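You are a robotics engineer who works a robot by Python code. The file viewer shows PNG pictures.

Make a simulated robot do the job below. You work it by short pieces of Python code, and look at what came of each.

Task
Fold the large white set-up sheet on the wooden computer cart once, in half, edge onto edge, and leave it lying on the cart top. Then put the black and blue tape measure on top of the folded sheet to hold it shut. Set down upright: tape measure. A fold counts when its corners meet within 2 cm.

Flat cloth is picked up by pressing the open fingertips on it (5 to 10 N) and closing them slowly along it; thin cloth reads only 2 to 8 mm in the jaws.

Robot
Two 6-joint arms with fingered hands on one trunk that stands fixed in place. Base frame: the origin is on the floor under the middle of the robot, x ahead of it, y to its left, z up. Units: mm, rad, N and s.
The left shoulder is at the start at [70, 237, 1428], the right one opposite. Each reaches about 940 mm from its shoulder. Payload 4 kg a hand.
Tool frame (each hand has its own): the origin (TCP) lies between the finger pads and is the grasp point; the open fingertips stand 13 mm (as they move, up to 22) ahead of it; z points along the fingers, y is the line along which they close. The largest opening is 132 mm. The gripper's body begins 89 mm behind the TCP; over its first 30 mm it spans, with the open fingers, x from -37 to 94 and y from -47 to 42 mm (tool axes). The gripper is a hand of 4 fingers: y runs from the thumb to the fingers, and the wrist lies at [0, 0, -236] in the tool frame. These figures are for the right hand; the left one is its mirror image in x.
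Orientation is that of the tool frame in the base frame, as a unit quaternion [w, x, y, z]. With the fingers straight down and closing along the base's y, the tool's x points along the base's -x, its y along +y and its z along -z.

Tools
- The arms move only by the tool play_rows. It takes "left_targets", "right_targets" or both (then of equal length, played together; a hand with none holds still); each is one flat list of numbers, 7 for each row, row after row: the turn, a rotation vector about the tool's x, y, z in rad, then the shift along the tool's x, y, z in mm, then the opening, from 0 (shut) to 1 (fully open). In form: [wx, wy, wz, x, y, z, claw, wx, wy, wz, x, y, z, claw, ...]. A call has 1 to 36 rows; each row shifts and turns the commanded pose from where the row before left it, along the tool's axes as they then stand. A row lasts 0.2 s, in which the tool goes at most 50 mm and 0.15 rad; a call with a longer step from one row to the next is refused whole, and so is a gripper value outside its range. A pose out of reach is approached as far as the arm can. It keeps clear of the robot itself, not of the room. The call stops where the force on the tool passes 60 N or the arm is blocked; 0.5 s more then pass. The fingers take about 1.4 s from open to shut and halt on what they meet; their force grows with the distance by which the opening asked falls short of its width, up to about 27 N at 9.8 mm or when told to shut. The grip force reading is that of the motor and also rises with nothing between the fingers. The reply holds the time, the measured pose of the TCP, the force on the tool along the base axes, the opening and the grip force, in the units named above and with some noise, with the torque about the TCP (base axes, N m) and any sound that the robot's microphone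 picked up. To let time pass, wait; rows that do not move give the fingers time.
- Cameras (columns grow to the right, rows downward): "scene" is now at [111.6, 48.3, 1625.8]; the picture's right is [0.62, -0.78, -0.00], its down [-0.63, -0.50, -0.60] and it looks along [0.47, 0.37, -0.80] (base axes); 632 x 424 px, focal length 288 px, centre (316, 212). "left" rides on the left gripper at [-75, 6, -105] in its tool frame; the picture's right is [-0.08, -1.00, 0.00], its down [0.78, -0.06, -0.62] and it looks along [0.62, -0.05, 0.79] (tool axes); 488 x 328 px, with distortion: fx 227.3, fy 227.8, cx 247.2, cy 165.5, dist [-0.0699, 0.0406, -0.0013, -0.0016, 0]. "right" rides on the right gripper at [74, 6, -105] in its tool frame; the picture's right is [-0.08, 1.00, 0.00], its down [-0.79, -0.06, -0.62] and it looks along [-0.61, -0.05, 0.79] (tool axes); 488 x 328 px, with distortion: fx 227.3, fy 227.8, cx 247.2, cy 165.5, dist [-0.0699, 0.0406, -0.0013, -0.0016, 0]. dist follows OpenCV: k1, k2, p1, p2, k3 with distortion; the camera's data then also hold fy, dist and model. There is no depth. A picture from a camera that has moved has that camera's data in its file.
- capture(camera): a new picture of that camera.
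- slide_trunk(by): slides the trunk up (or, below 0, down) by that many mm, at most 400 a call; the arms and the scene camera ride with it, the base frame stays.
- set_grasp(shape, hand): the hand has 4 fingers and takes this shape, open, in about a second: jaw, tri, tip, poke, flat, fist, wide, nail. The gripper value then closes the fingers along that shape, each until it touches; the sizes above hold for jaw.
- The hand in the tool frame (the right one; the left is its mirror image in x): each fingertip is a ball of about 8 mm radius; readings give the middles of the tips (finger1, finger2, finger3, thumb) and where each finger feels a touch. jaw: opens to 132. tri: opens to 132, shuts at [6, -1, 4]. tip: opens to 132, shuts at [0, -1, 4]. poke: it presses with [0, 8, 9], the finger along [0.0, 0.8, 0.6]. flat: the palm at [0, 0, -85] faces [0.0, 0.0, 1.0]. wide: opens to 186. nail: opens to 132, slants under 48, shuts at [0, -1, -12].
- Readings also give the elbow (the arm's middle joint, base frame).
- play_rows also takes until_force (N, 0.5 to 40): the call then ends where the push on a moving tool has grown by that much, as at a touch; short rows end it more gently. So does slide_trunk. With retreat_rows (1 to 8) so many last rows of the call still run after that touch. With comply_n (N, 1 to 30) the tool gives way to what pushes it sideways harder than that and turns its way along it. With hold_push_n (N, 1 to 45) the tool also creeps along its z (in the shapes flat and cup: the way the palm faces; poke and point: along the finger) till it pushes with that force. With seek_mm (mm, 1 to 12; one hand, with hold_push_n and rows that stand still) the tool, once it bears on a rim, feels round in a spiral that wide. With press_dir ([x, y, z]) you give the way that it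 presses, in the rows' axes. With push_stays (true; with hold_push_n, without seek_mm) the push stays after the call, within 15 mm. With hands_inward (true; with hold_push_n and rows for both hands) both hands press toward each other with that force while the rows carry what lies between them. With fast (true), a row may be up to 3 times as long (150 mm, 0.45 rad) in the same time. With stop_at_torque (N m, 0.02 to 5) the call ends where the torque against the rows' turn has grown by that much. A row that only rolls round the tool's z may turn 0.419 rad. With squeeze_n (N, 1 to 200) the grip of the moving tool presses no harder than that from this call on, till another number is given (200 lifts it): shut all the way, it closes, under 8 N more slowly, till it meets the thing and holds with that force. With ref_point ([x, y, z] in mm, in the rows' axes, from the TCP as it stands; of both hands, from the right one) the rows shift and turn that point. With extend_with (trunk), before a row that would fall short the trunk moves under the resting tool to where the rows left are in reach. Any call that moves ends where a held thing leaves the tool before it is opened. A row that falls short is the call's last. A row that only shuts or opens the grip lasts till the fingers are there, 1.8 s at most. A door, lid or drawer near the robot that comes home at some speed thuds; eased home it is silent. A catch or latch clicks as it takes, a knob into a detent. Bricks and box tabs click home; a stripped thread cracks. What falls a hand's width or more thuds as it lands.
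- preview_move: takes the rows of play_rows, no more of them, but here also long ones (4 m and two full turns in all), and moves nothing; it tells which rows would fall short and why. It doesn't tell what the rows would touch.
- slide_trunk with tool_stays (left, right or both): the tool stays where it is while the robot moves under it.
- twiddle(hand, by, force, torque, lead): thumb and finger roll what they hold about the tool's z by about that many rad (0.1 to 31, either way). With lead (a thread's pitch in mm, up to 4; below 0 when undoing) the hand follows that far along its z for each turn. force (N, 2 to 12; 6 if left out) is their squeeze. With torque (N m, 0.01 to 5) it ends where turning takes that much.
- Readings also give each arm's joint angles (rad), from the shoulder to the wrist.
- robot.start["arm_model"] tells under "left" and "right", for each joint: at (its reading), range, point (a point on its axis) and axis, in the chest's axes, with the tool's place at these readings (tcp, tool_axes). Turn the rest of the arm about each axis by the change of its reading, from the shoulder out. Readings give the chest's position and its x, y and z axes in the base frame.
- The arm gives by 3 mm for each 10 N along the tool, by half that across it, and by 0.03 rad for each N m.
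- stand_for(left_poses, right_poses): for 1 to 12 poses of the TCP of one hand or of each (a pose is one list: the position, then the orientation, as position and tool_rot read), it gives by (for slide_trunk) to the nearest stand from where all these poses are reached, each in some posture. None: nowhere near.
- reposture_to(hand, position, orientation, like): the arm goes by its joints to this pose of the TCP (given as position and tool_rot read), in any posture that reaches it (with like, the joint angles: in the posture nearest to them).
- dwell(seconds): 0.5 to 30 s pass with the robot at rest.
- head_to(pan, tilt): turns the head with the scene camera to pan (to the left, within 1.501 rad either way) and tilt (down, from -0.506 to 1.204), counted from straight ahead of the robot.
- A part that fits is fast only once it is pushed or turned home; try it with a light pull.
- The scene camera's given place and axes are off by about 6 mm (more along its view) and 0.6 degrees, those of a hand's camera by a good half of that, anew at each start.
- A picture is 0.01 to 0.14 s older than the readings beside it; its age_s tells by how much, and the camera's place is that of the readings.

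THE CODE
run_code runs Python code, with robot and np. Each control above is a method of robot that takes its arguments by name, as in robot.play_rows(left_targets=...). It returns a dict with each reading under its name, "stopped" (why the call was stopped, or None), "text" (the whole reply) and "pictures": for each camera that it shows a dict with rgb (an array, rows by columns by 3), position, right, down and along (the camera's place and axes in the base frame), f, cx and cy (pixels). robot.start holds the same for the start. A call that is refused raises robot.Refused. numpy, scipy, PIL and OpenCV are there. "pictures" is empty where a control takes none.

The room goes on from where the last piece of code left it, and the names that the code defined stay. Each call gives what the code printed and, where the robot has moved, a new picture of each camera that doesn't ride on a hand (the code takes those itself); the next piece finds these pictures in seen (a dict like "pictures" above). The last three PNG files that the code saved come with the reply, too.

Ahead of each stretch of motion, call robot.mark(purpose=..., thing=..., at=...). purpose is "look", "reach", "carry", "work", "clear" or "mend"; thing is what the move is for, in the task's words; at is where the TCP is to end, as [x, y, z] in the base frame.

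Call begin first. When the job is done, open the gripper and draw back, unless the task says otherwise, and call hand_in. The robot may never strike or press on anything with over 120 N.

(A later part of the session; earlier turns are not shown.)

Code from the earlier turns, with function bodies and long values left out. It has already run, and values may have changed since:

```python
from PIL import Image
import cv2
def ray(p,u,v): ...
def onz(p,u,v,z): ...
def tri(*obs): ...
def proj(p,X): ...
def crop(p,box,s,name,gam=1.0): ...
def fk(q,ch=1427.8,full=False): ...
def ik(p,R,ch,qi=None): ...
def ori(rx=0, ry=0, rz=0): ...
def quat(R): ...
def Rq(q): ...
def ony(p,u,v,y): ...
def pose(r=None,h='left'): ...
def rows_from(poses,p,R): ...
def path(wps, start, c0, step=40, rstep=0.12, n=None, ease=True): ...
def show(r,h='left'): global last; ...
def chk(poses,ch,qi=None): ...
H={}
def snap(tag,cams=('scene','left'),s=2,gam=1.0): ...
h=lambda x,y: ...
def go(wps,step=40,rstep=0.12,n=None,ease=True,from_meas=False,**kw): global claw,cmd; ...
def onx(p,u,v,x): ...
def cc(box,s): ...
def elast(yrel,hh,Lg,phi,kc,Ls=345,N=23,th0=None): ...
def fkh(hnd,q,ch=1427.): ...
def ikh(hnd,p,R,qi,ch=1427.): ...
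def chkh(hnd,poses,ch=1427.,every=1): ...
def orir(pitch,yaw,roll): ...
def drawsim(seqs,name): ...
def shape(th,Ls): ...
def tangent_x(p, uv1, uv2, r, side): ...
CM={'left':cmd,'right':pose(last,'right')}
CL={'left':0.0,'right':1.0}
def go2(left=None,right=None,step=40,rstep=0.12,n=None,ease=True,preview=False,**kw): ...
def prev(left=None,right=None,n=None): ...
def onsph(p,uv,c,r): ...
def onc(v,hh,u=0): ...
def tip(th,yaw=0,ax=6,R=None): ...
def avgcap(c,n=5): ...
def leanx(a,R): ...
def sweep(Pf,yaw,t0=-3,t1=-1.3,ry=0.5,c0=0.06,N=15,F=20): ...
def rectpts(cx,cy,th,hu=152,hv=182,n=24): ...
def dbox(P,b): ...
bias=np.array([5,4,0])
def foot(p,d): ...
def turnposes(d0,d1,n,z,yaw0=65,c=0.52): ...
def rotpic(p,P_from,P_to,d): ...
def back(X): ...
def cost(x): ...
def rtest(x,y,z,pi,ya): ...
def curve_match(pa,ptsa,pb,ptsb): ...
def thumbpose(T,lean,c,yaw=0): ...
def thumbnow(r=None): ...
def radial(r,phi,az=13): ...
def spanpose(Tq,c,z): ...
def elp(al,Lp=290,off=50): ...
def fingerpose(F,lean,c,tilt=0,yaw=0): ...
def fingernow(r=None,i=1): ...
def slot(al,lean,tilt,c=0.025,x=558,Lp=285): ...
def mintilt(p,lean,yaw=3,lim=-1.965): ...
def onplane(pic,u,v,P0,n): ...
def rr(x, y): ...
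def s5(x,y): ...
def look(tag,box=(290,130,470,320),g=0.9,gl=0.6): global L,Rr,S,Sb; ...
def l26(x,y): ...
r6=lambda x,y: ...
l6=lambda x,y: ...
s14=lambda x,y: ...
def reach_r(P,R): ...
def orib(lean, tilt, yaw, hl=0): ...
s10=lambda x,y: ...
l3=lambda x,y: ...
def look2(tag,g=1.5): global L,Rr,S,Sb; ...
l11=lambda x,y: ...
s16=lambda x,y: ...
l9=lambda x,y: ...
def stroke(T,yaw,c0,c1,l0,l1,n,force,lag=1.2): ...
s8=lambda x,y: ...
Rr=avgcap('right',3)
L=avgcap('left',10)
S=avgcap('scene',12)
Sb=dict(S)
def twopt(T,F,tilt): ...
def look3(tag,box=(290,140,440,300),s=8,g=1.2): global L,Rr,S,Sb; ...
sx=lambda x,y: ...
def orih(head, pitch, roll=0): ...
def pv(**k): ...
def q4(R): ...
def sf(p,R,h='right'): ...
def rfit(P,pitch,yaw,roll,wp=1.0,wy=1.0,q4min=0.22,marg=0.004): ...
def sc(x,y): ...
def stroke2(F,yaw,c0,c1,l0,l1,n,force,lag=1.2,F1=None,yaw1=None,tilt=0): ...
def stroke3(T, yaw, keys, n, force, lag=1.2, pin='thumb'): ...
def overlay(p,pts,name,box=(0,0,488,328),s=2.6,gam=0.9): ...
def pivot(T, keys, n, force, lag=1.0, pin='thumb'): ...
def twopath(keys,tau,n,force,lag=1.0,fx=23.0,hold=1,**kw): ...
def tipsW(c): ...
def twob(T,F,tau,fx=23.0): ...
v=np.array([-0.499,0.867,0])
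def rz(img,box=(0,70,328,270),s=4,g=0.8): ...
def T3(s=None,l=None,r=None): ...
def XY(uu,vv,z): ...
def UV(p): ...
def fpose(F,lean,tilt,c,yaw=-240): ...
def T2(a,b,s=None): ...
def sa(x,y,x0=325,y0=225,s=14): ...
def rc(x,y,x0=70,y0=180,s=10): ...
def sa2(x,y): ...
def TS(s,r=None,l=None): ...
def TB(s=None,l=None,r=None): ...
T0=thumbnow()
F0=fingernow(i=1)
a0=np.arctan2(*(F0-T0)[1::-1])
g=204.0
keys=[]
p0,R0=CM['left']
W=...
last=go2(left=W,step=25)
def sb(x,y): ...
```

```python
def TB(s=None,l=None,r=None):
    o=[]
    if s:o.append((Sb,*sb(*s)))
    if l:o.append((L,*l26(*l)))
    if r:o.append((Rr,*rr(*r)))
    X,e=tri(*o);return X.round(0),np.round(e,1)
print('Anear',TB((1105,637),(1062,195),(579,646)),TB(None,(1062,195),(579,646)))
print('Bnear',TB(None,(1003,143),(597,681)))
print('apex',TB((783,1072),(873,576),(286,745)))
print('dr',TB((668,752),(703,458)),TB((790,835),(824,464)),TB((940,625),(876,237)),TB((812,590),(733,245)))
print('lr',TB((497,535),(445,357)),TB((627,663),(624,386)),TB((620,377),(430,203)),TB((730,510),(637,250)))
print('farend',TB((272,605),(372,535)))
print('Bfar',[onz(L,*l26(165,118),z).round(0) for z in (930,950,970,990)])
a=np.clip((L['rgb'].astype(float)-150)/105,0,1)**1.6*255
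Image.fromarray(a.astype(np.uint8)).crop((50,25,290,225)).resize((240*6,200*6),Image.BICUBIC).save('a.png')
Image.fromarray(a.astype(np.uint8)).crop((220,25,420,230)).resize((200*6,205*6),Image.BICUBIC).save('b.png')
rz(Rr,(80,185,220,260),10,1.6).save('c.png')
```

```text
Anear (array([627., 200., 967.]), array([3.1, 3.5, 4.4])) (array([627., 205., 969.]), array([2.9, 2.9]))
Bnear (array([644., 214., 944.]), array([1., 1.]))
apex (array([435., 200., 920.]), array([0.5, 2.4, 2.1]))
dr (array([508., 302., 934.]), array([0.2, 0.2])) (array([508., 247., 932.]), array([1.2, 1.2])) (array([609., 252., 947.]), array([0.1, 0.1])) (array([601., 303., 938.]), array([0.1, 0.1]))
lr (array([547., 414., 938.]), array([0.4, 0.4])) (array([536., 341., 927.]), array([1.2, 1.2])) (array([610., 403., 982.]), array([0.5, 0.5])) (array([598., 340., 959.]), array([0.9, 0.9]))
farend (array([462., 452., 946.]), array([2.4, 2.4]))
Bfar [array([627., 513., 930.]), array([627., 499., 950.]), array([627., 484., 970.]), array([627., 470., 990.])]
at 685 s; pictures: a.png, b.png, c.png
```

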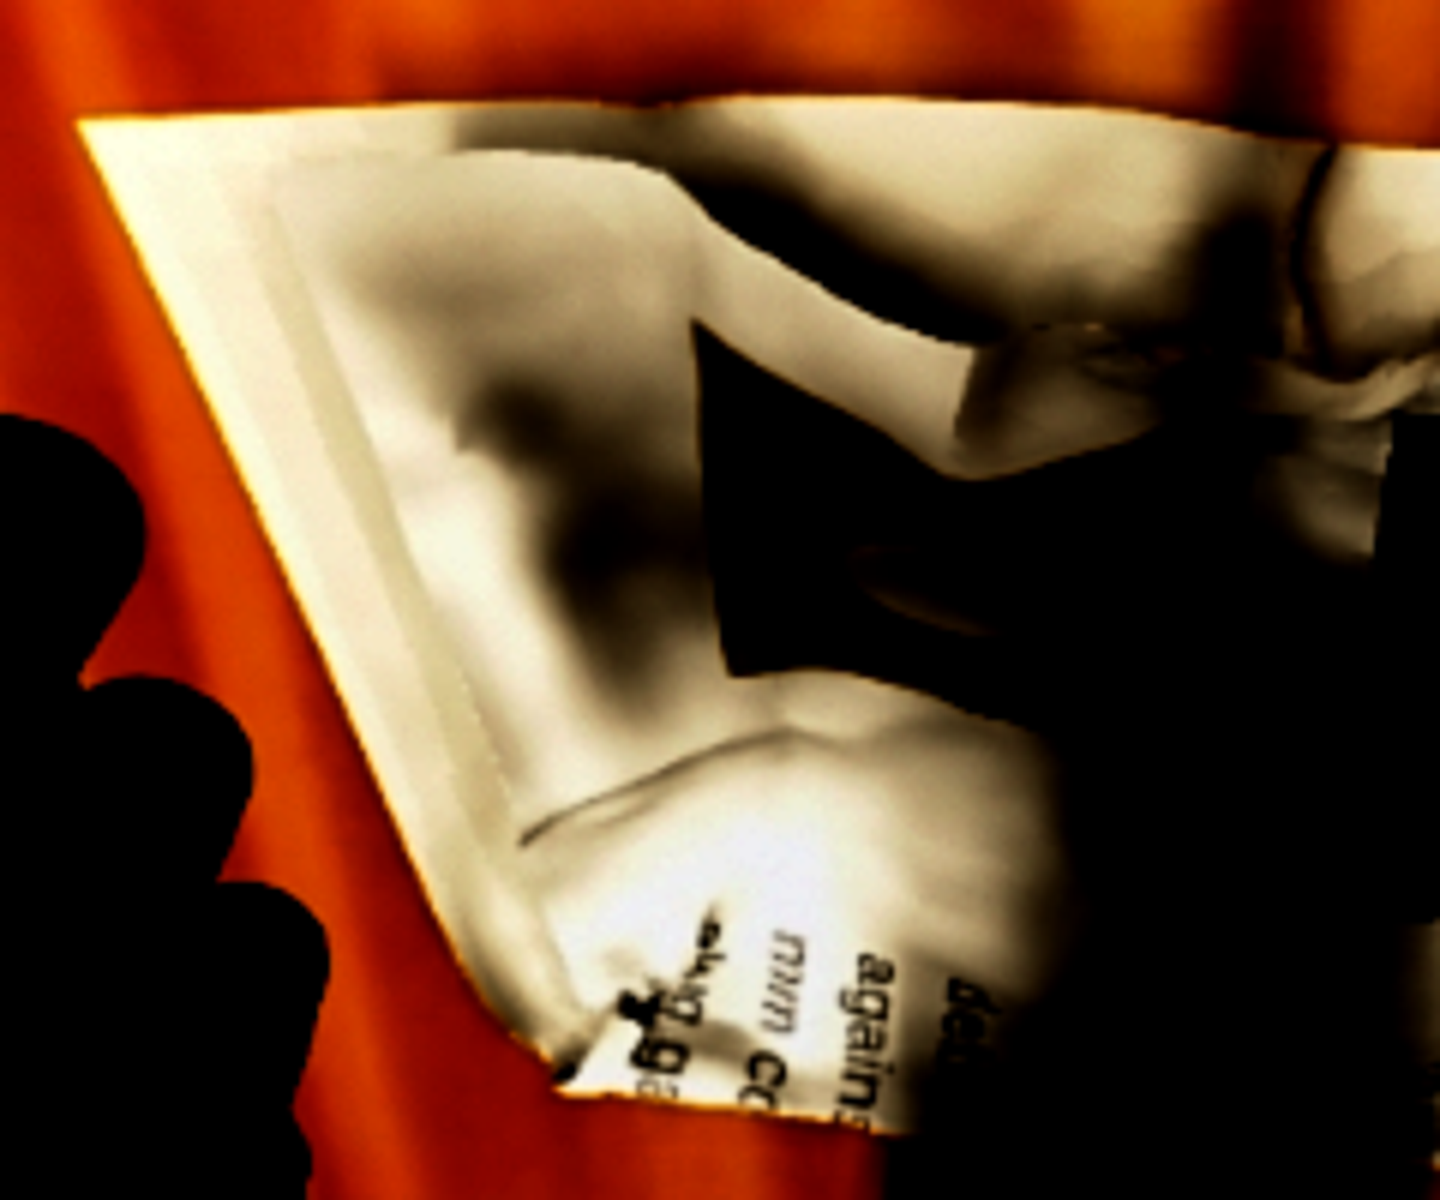

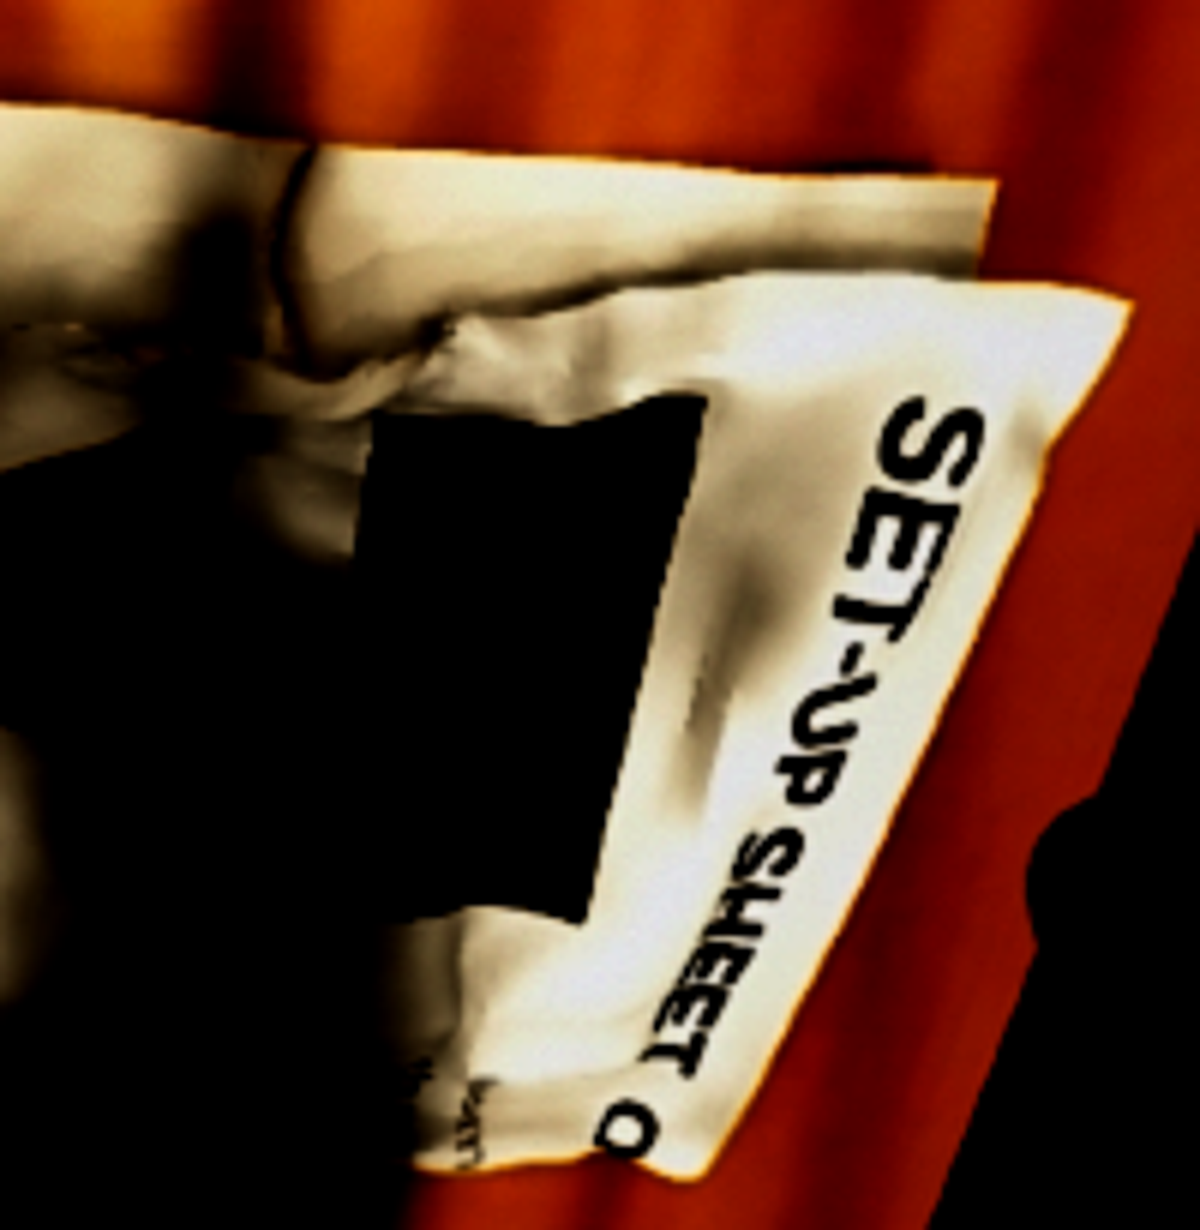

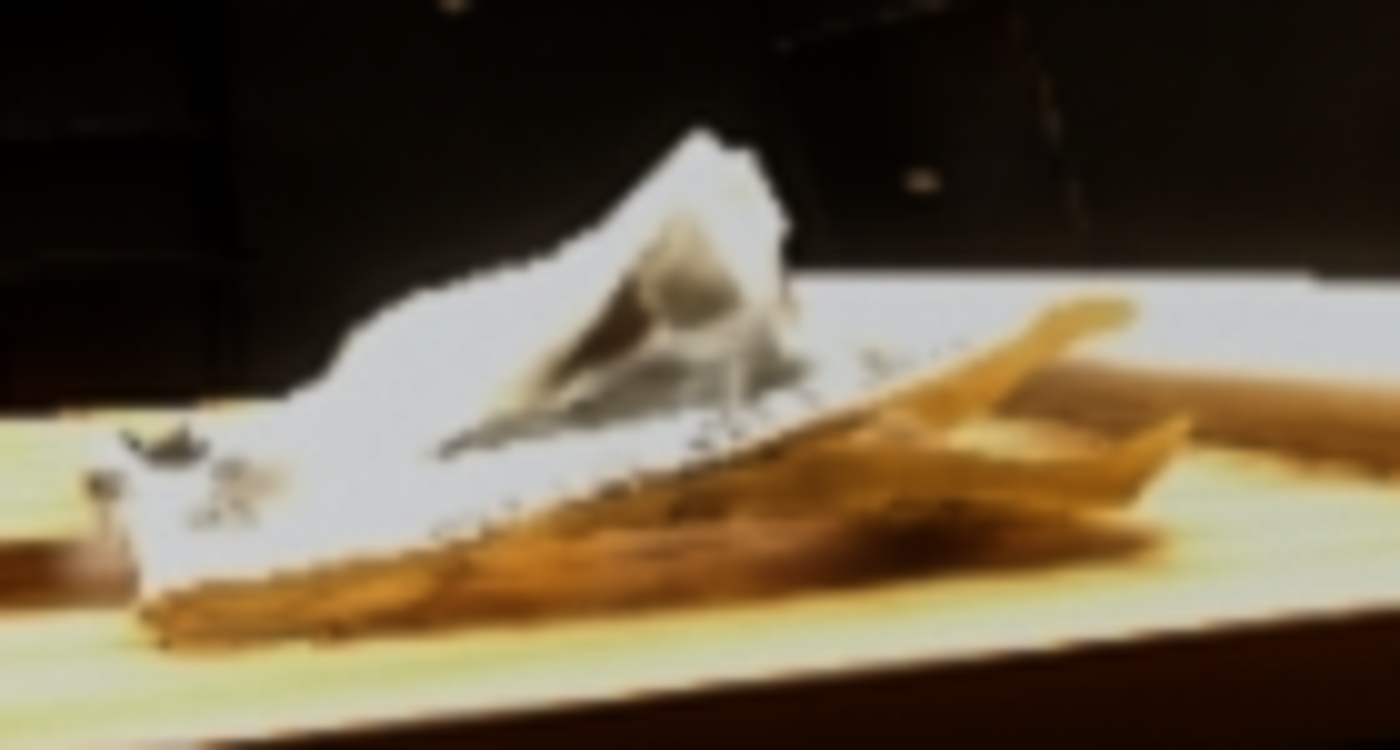

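```python
g=L['rgb'].astype(float)[...,2]
a=np.clip((g-190)/60,0,1)*255
Image.fromarray(a.astype(np.uint8)).crop((55,35,175,115)).resize((120*10,80*10),Image.BICUBIC).save('a.png')
for lp in [(232,139),(245,132),(165,118),(420,140)]:
    print(lp,[TB(None,lp,rp) for rp in [(450,594),(463,600),(477,624)]])
print(TB((632,312),(420,140)))
print('valley edge',TB((812,570),(655,225)),TB((745,455),(560,212)))
print('Bedge',TB((830,530),(706,126)))
```

```text
(232, 139) [(array([ 621.,  439., 1016.]), array([2.9, 2.9])), (array([ 627.,  439., 1011.]), array([3.7, 3.7])), (array([634., 447., 990.]), array([12.6, 12.6]))]
(245, 132) [(array([ 621.,  436., 1015.]), array([4.3, 4.3])), (array([ 627.,  436., 1011.]), array([2.3, 2.3])), (array([635., 445., 989.]), array([11., 11.]))]
(165, 118) [(array([ 625.,  452., 1017.]), array([2.1, 2.1])), (array([ 631.,  452., 1012.]), array([4.7, 4.7])), (array([639., 463., 990.]), array([14., 14.]))]
(420, 140) [(array([ 616.,  398., 1013.]), array([11.6, 11.6])), (array([ 622.,  398., 1008.]), array([5.6, 5.6])), (array([628., 402., 987.]), array([1.6, 1.6]))]
(array([ 625.,  404., 1001.]), array([5.6, 5.6]))
valley edge (array([610., 322., 929.]), array([11.7, 11.7])) (array([613., 357., 970.]), array([9., 9.]))
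Bedge (array([640., 318., 925.]), array([1.5, 1.5]))
at 685 s; pictures: a.png
```

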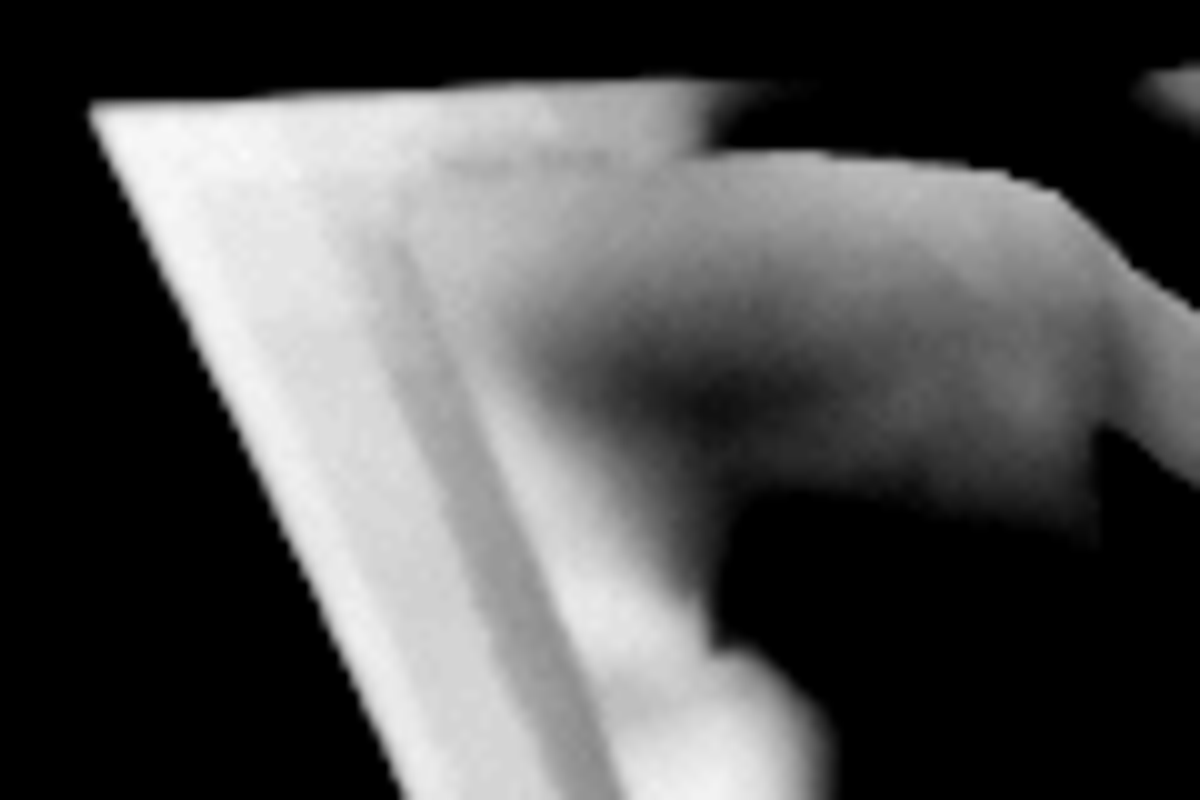

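```python
a=np.clip((L['rgb'].astype(float)-120)/135,0,1)**2.0*255
Image.fromarray(a.astype(np.uint8)).crop((110,140,230,225)).resize((120*11,85*11),Image.BICUBIC).save('a.png')
a=np.clip((S['rgb'].astype(float)-120)/135,0,1)**2.5*255
Image.fromarray(a.astype(np.uint8)).crop((278,188,328,238)).resize((50*20,50*20),Image.BICUBIC).save('b.png')
for nm,p in dict(tip=(372,538),knot=(403,498),p=(440,465),m=(472,470),a=(508,482),d=(548,492),f=(672,525),r=(778,535),creaseend=(355,430),topedge=(372,488),topedge2=(310,330),botedge=(335,490),botedge2=(280,370),ab=(500,552),fb=(665,567),rb=(780,574)).items():
    print(nm,[onz(L,*l26(*p),z).round(0)[:2] for z in (920,935,950,965)])
```

```text
tip [array([442., 462.]), array([453., 454.]), array([464., 447.]), array([475., 440.])]
knot [array([467., 444.]), array([477., 438.]), array([486., 431.]), array([496., 425.])]
p [array([487., 424.]), array([495., 419.]), array([504., 414.]), array([512., 410.])]
m [array([486., 409.]), array([494., 405.]), array([503., 401.]), array([511., 397.])]
a [array([481., 392.]), array([489., 389.]), array([498., 386.]), array([507., 383.])]
d [array([477., 373.]), array([485., 371.]), array([494., 369.]), array([503., 367.])]
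f [array([462., 310.]), array([472., 312.]), array([482., 314.]), array([492., 316.])]
r [array([460., 256.]), array([470., 261.]), array([480., 266.]), array([490., 271.])]
creaseend [array([502., 463.]), array([510., 456.]), array([517., 449.]), array([525., 441.])]
topedge [array([472., 458.]), array([481., 451.]), array([490., 444.]), array([499., 437.])]
topedge2 [array([549., 477.]), array([553., 469.]), array([558., 461.]), array([563., 453.])]
botedge [array([469., 477.]), array([478., 469.]), array([488., 461.]), array([497., 453.])]
botedge2 [array([529., 494.]), array([535., 484.]), array([541., 475.]), array([547., 466.])]
ab [array([439., 397.]), array([450., 393.]), array([461., 390.]), array([473., 387.])]
fb [array([436., 311.]), array([448., 313.]), array([459., 315.]), array([470., 317.])]
rb [array([436., 250.]), array([447., 256.]), array([459., 261.]), array([470., 267.])]
at 685 s; pictures: a.png, b.png
```

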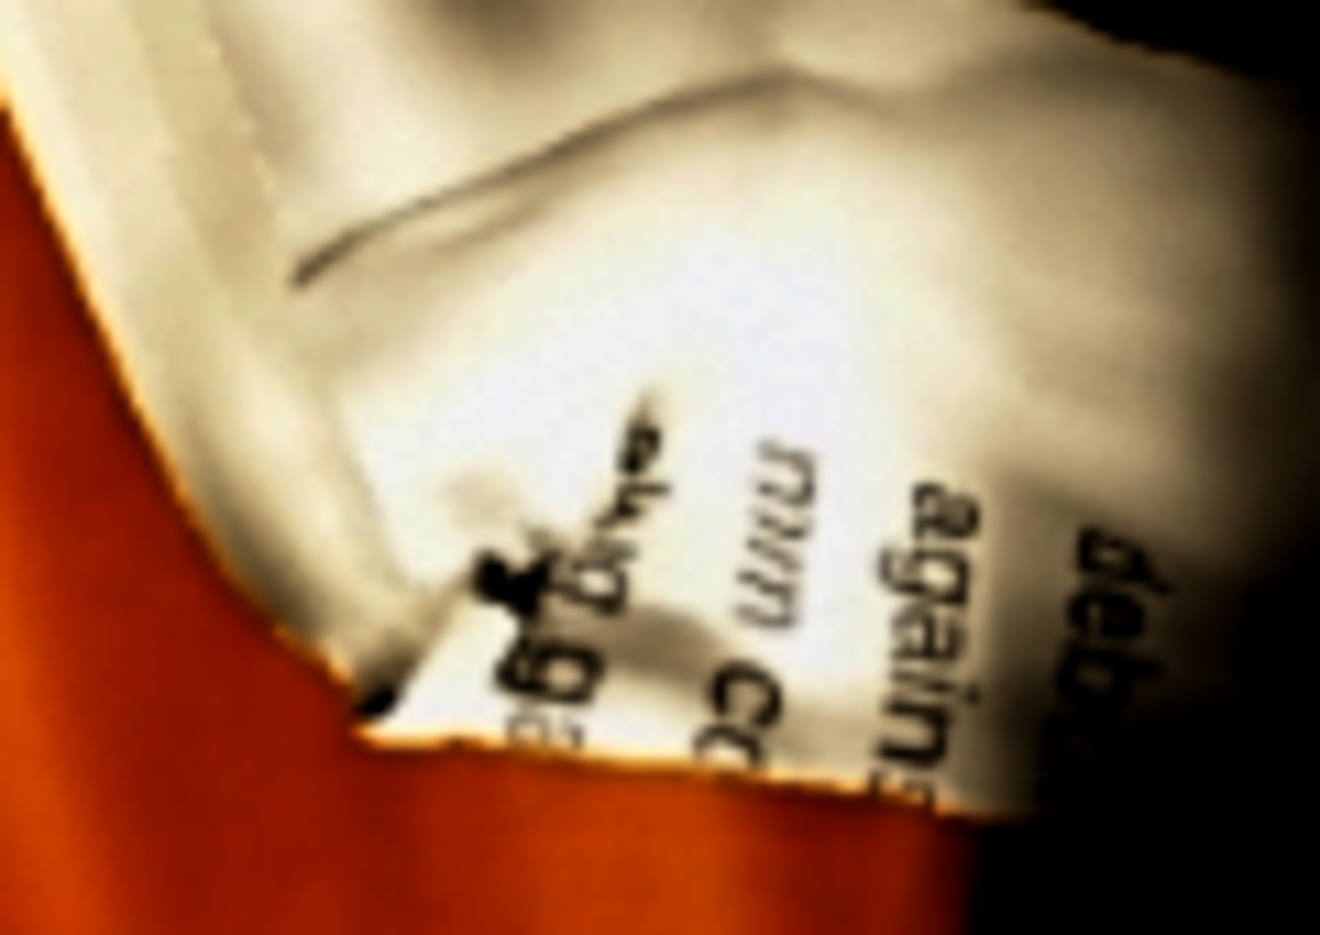

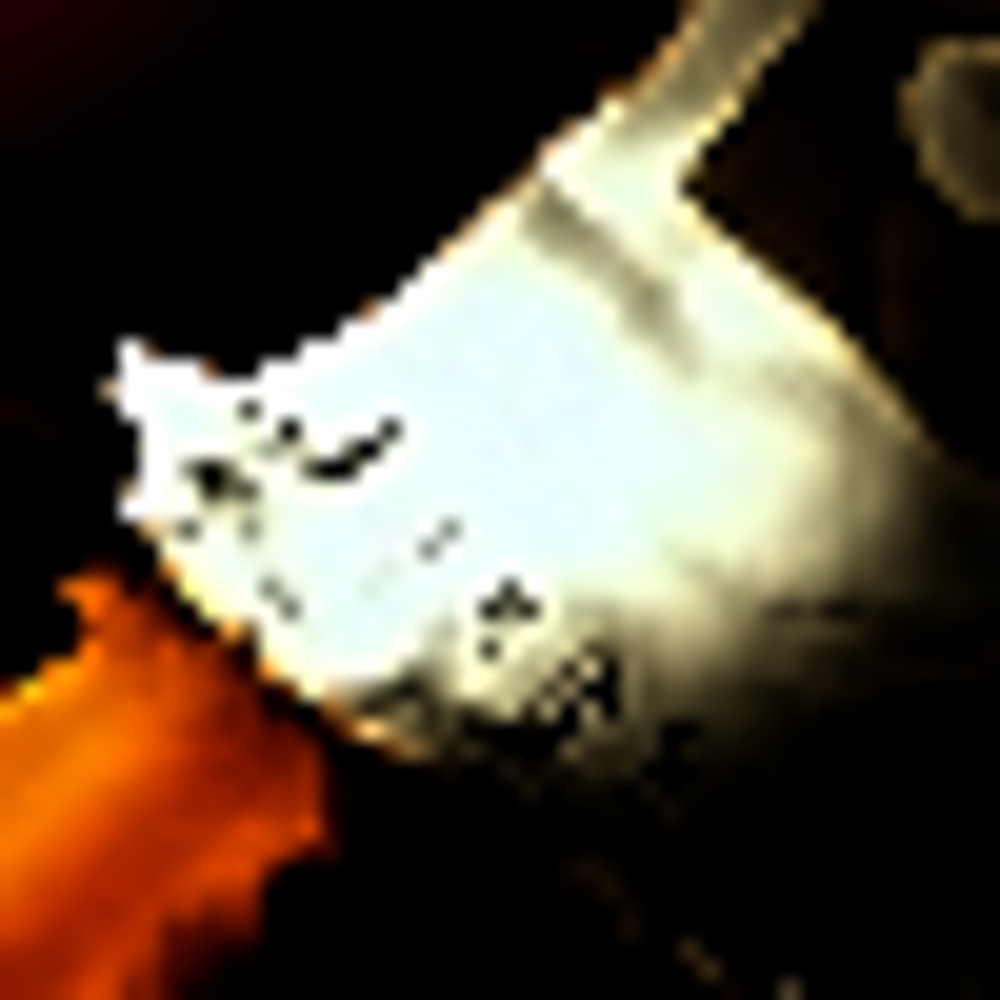

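```python
print(list(H.keys())[:60], len(H))
S0=robot.start['pictures']['scene'];print(robot.start['pictures'].keys())
def ortho(p,x0,x1,y0,y1,z,s=3):
    xs=np.arange(x1,x0,-1/s);ys=np.arange(y1,y0,-1/s)
    X,Y=np.meshgrid(xs,ys,indexing='ij')
    uv=proj(p,np.stack([X.ravel(),Y.ravel(),np.full(X.size,z)],1)).reshape(X.shape+(2,)).astype(np.float32)
    return cv2.remap(np.asarray(p['rgb']).astype(np.uint8),uv[...,0],uv[...,1],cv2.INTER_CUBIC)
S0b=dict(S0);S0b['position']=np.array(S0['position'])-bias
Image.fromarray(ortho(S0b,330,760,130,700,916,2)).save('a.png')
```

```text
['1_scene', '1_left', '2_scene', '2_left', '3_scene', '3_left', '4_scene', '4_left', '5_scene', '5_left', '6_scene', '6_left', '7_scene', '7_left', '8_scene', '8_left', '9_scene', '9_left', '10_scene', '10_left', '11_scene', '11_left', '12_scene', '12_left', '13_scene', '13_left', '14_scene', '14_left', '15_scene', '15_left', '16_scene', '16_left', '17_scene', '17_left', '18_scene', '18_left', '19_scene', '19_left', '20_scene', '20_left', '21_scene', '21_left', '23_scene', '23_left', '24_scene', '24_left', '25_scene', '25_left', '26_scene', '26_left', '27_scene', '27_left', '28_scene', '28_left', 'c2_0_scene', 'c2_0_left', 'c2_0_right', 'c2_1_scene', 'c2_1_left', 'c2_1s'] 431
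dict_keys(['scene', 'right', 'left'])
at 685 s; pictures: a.png
```

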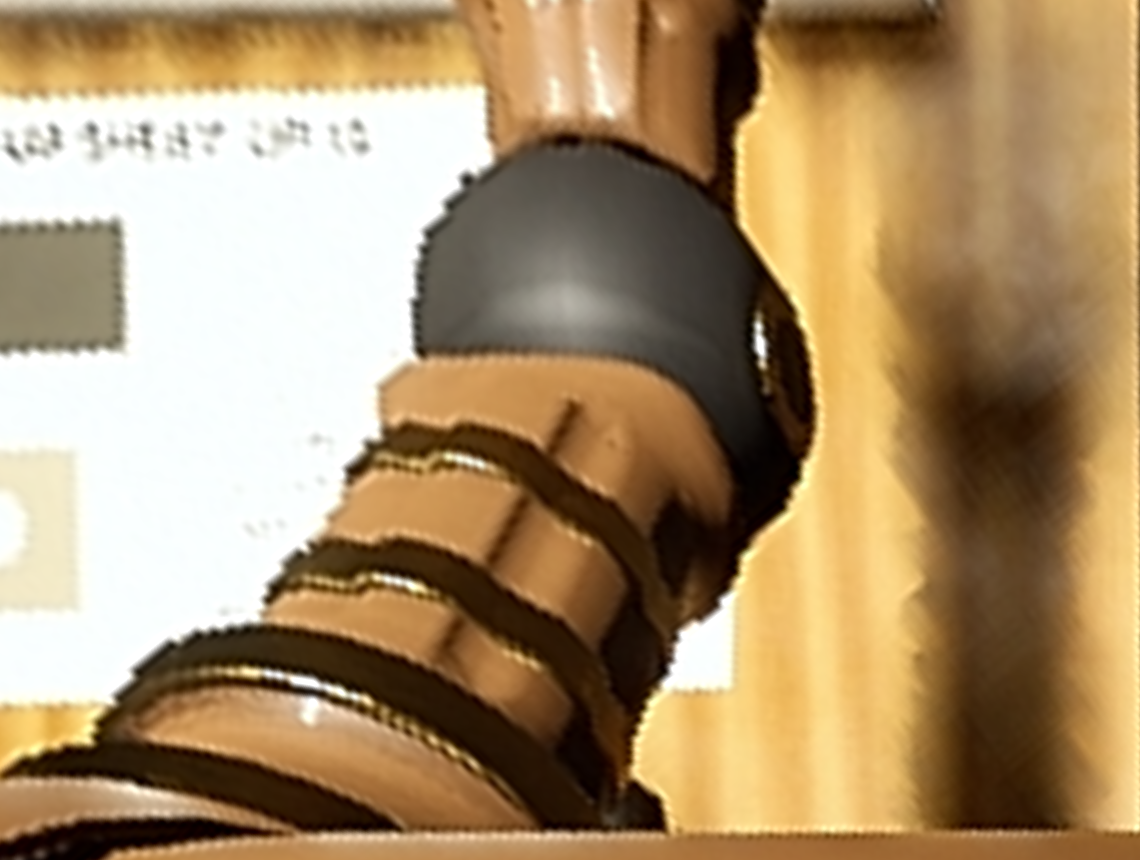

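```python
import time
look3('c6_0',box=(250,130,400,290))
```

```text
at 685 s; pictures: scene.png, left.png, r_rot.png
```

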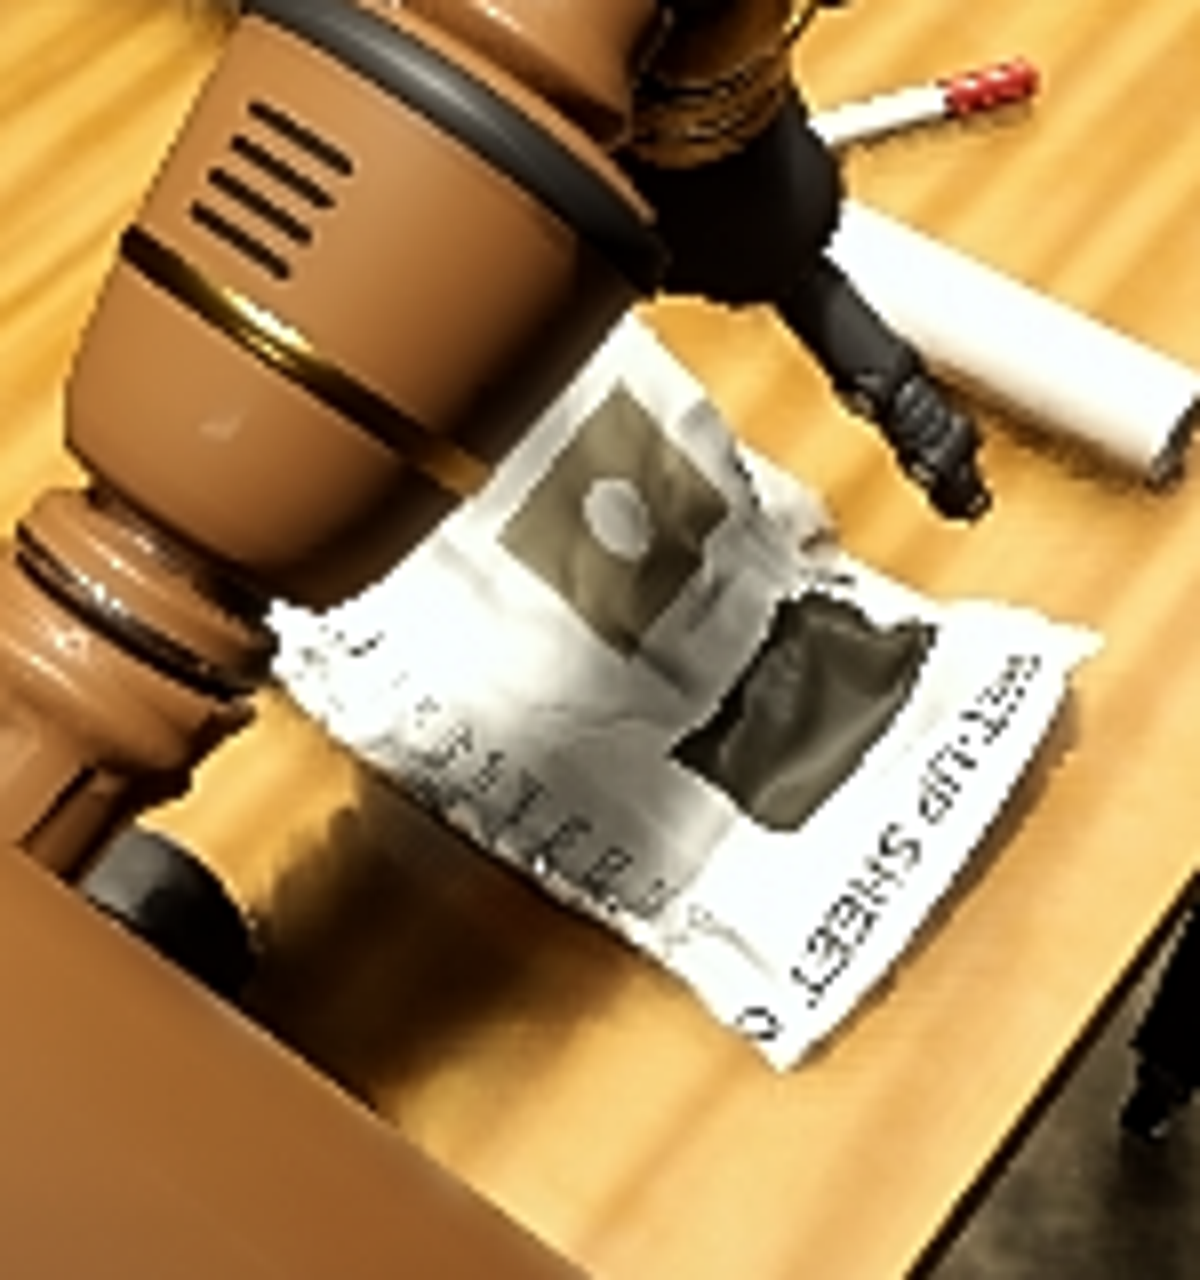

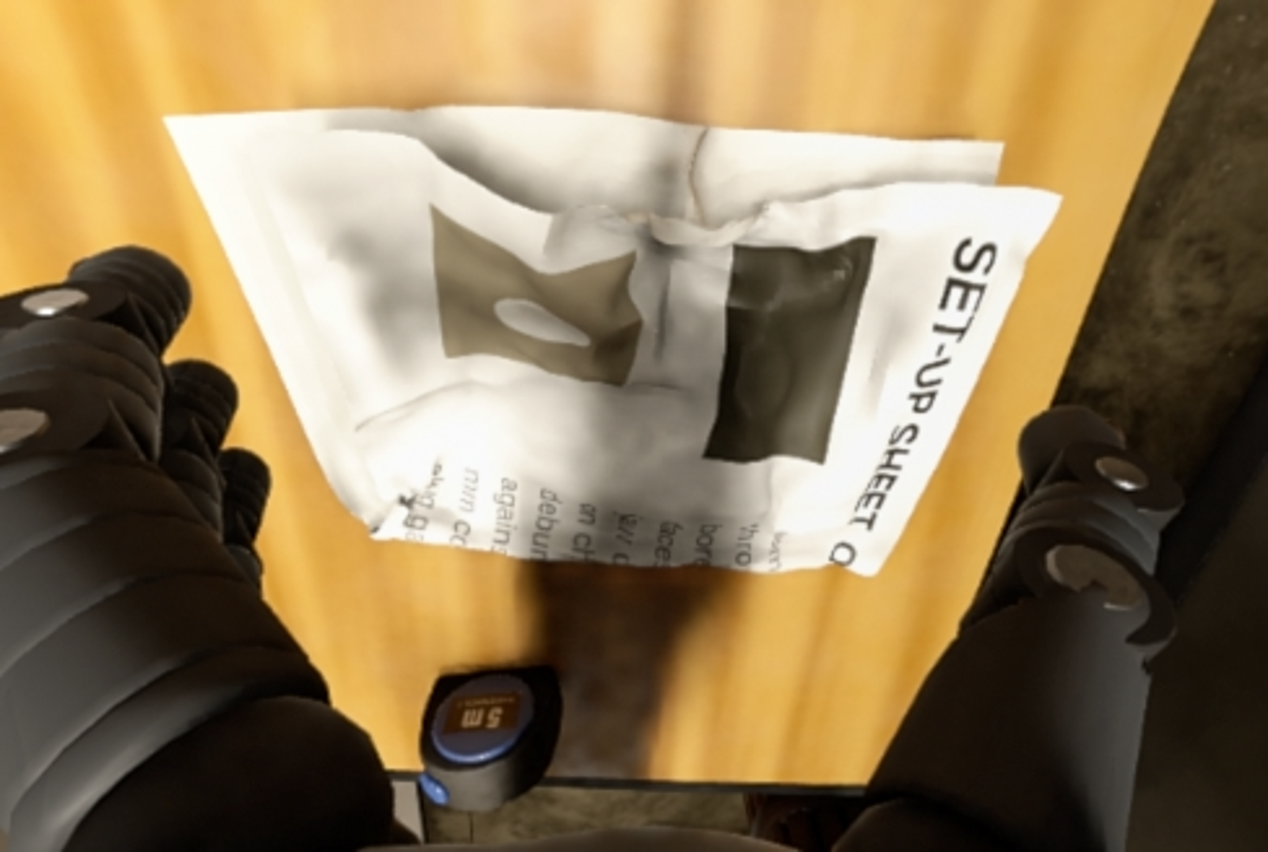

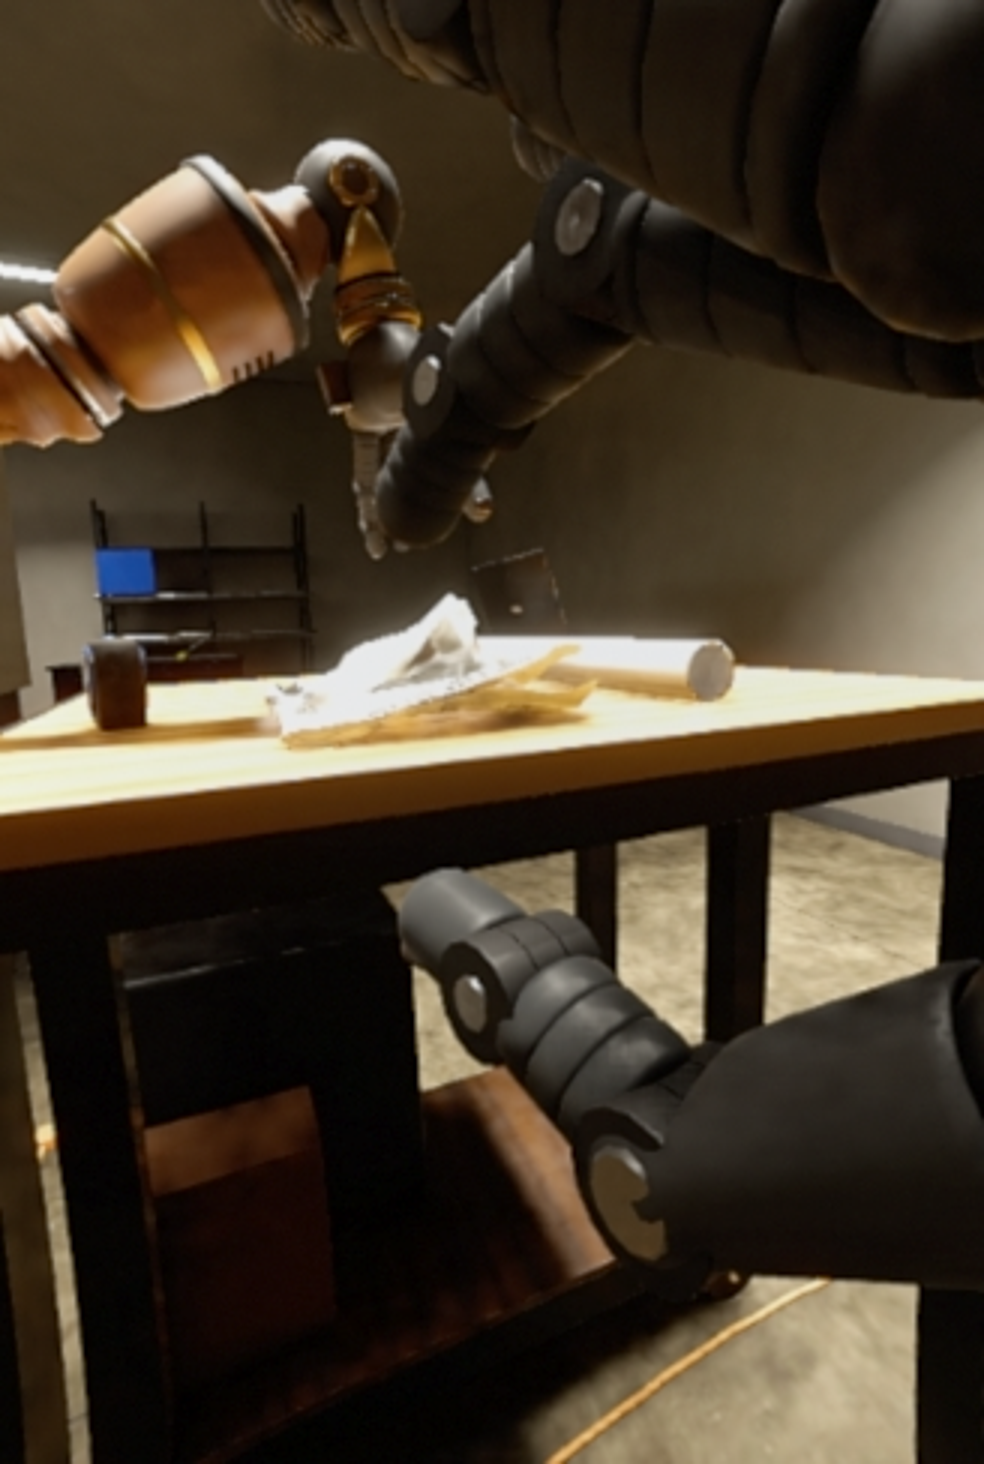

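```python
L8=avgcap('left',10)
a=L8['rgb'].astype(float).mean(2)
import cv2
b=cv2.GaussianBlur(a,(0,0),6)
e=np.clip(128+(a-b)*4+(a-200)*0.5,0,255).astype(np.uint8)
Image.fromarray(e).crop((50,30,420,230)).resize((370*4,200*4),Image.BICUBIC).save('e.png')
crop(L8,(50,30,420,230),4,'left.png',1.8)
print(L8['position'],L8['along'])
```

```text
[ 625.6  342.5 1169.2] [-0.41 -0.05 -0.91]
at 685 s; pictures: e.png, left.png
```

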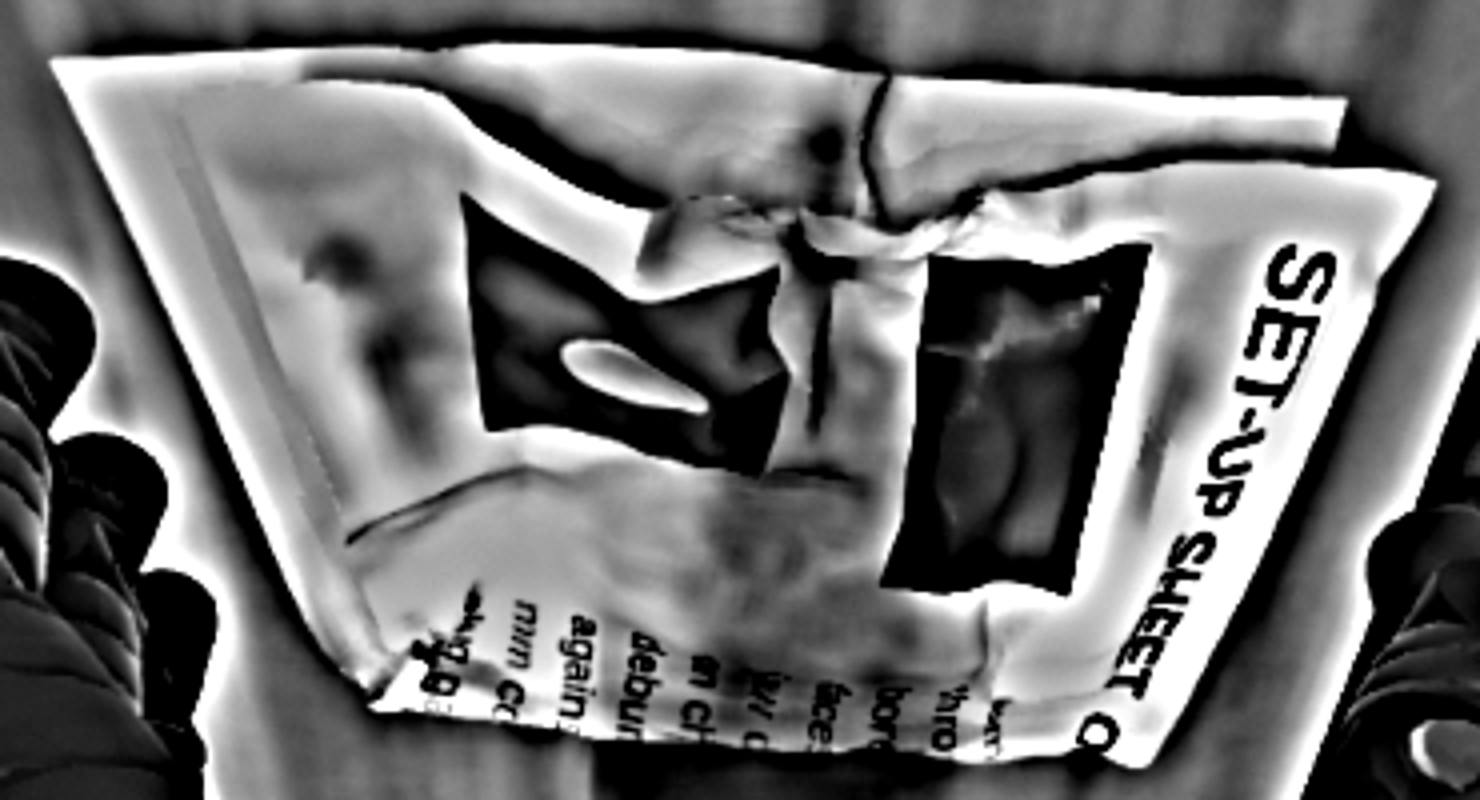

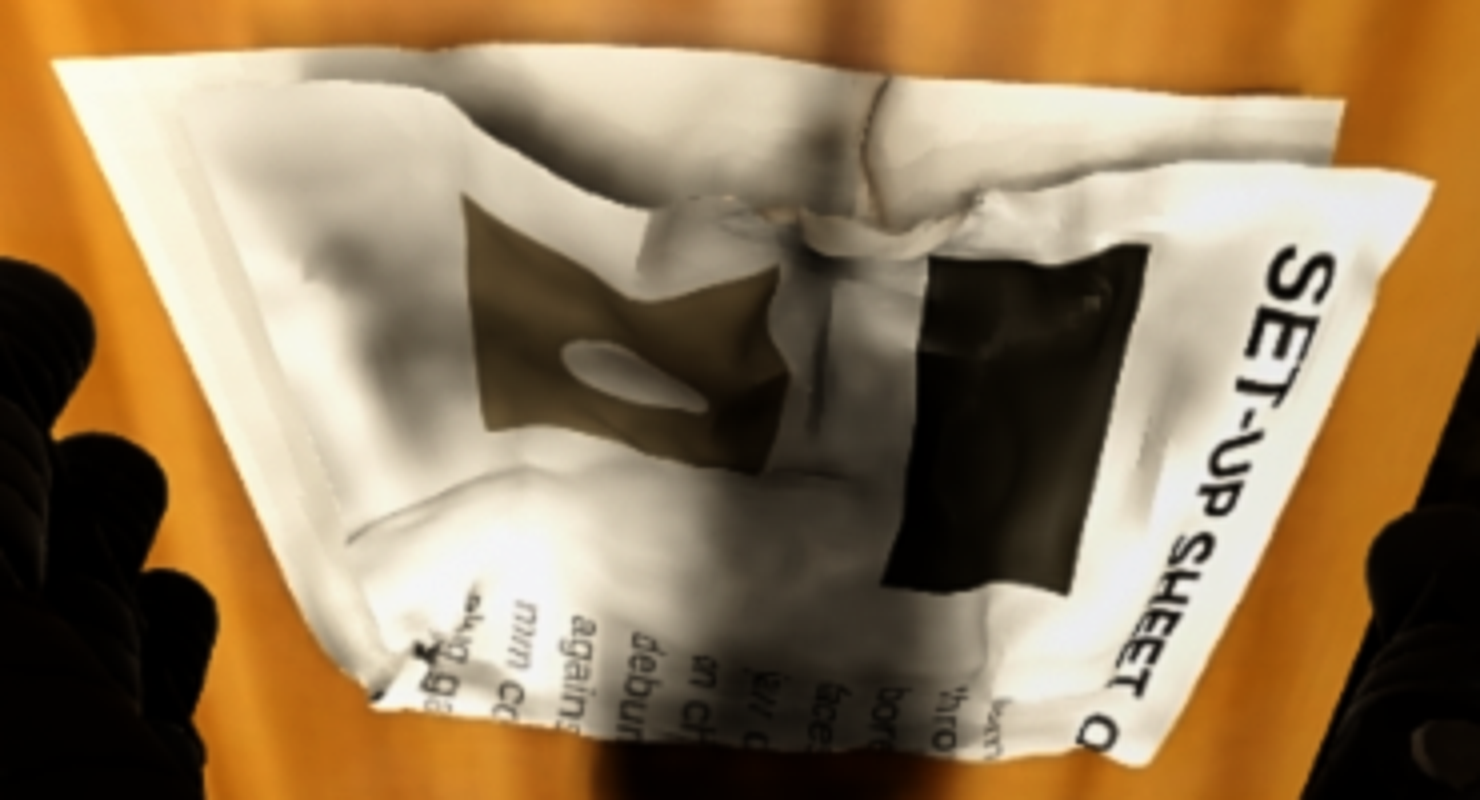

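```python
CM['left']=pose(last,'left')
w0=twob((580,256,985),(584,402,1022),9,0)
w1=twob((585,256,938),(588,403,986),6,0)
w2=twob((585,256,927),(594,418,955),3,0)
w3=twob((585,256,926),(600,429,927),0,0)
for w in (w0,w1,w2,w3): print(w[0].round(0),w[1][:,2].round(2),w[1][:,0].round(2),round(w[2],2))
PP=go2(left=[w0,w1,w2,w3],n=14,preview=True)
```

```text
[ 581.  328. 1007.] [ 0.16  0.25 -0.96] [-0.99  0.07 -0.15] 0.72
[586. 328. 965.] [ 0.11  0.31 -0.94] [-0.99  0.05 -0.1 ] 0.74
[589. 337. 942.] [ 0.06  0.18 -0.98] [-1.    0.06 -0.05] 0.79
[592. 342. 925.] [ 0.    0.02 -1.  ] [-1.    0.09  0.  ] 0.84
14 rows every row is in reach
left fingertips at the last pose, as now bent (base frame): [[622.0, 434.0, 933.0], [599.0, 435.0, 932.0], [576.0, 438.0, 933.0], [584.0, 252.0, 931.0]]
at 685 s; pictures: scene
```

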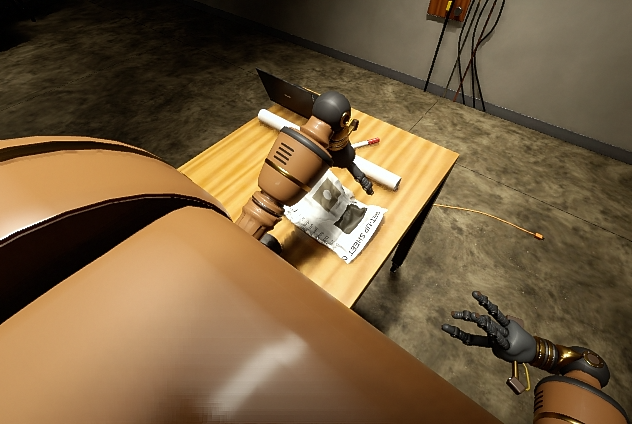

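```python
robot.mark(purpose="work",thing="set-up sheet",at=[592,342,925])
r=go2(left=[w0,w1],n=8)
print(thumbnow(),[fingernow(i=i).round(0) for i in range(3)])
look3('c6_1',box=(250,130,400,290))
```

```text
t 687.0 stopped None
  position [584.4, 329.9, 965.4]
  tool_rot [0.053, 0.016, 0.986, 0.16]
  wrist_force [-0.7, -0.1, 0.5]
  wrist_torque [-0.01, 0.02, -0.02]
  finger_gap 134.9
  grip_force 0.0
  fingertips [[-23.5, 76.9, 3.6], [-0.2, 77.1, 4.0], [23.1, 76.7, 3.9], [-0.6, -77.5, 2.5]]
  joint angles [0.361, 0.049, 0.0, 1.55, -0.279, -1.782, 1.445]
  chest [0.6, 0.7, 1427.1]
  > left joints allow a turn about the tool's z of: [4.363, -1.571]
[584.14 257.16 938.54] [array([609., 403., 989.]), array([586., 404., 986.]), array([563., 405., 984.])]
at 688 s; pictures: scene, scene.png, left.png, r_rot.png
```

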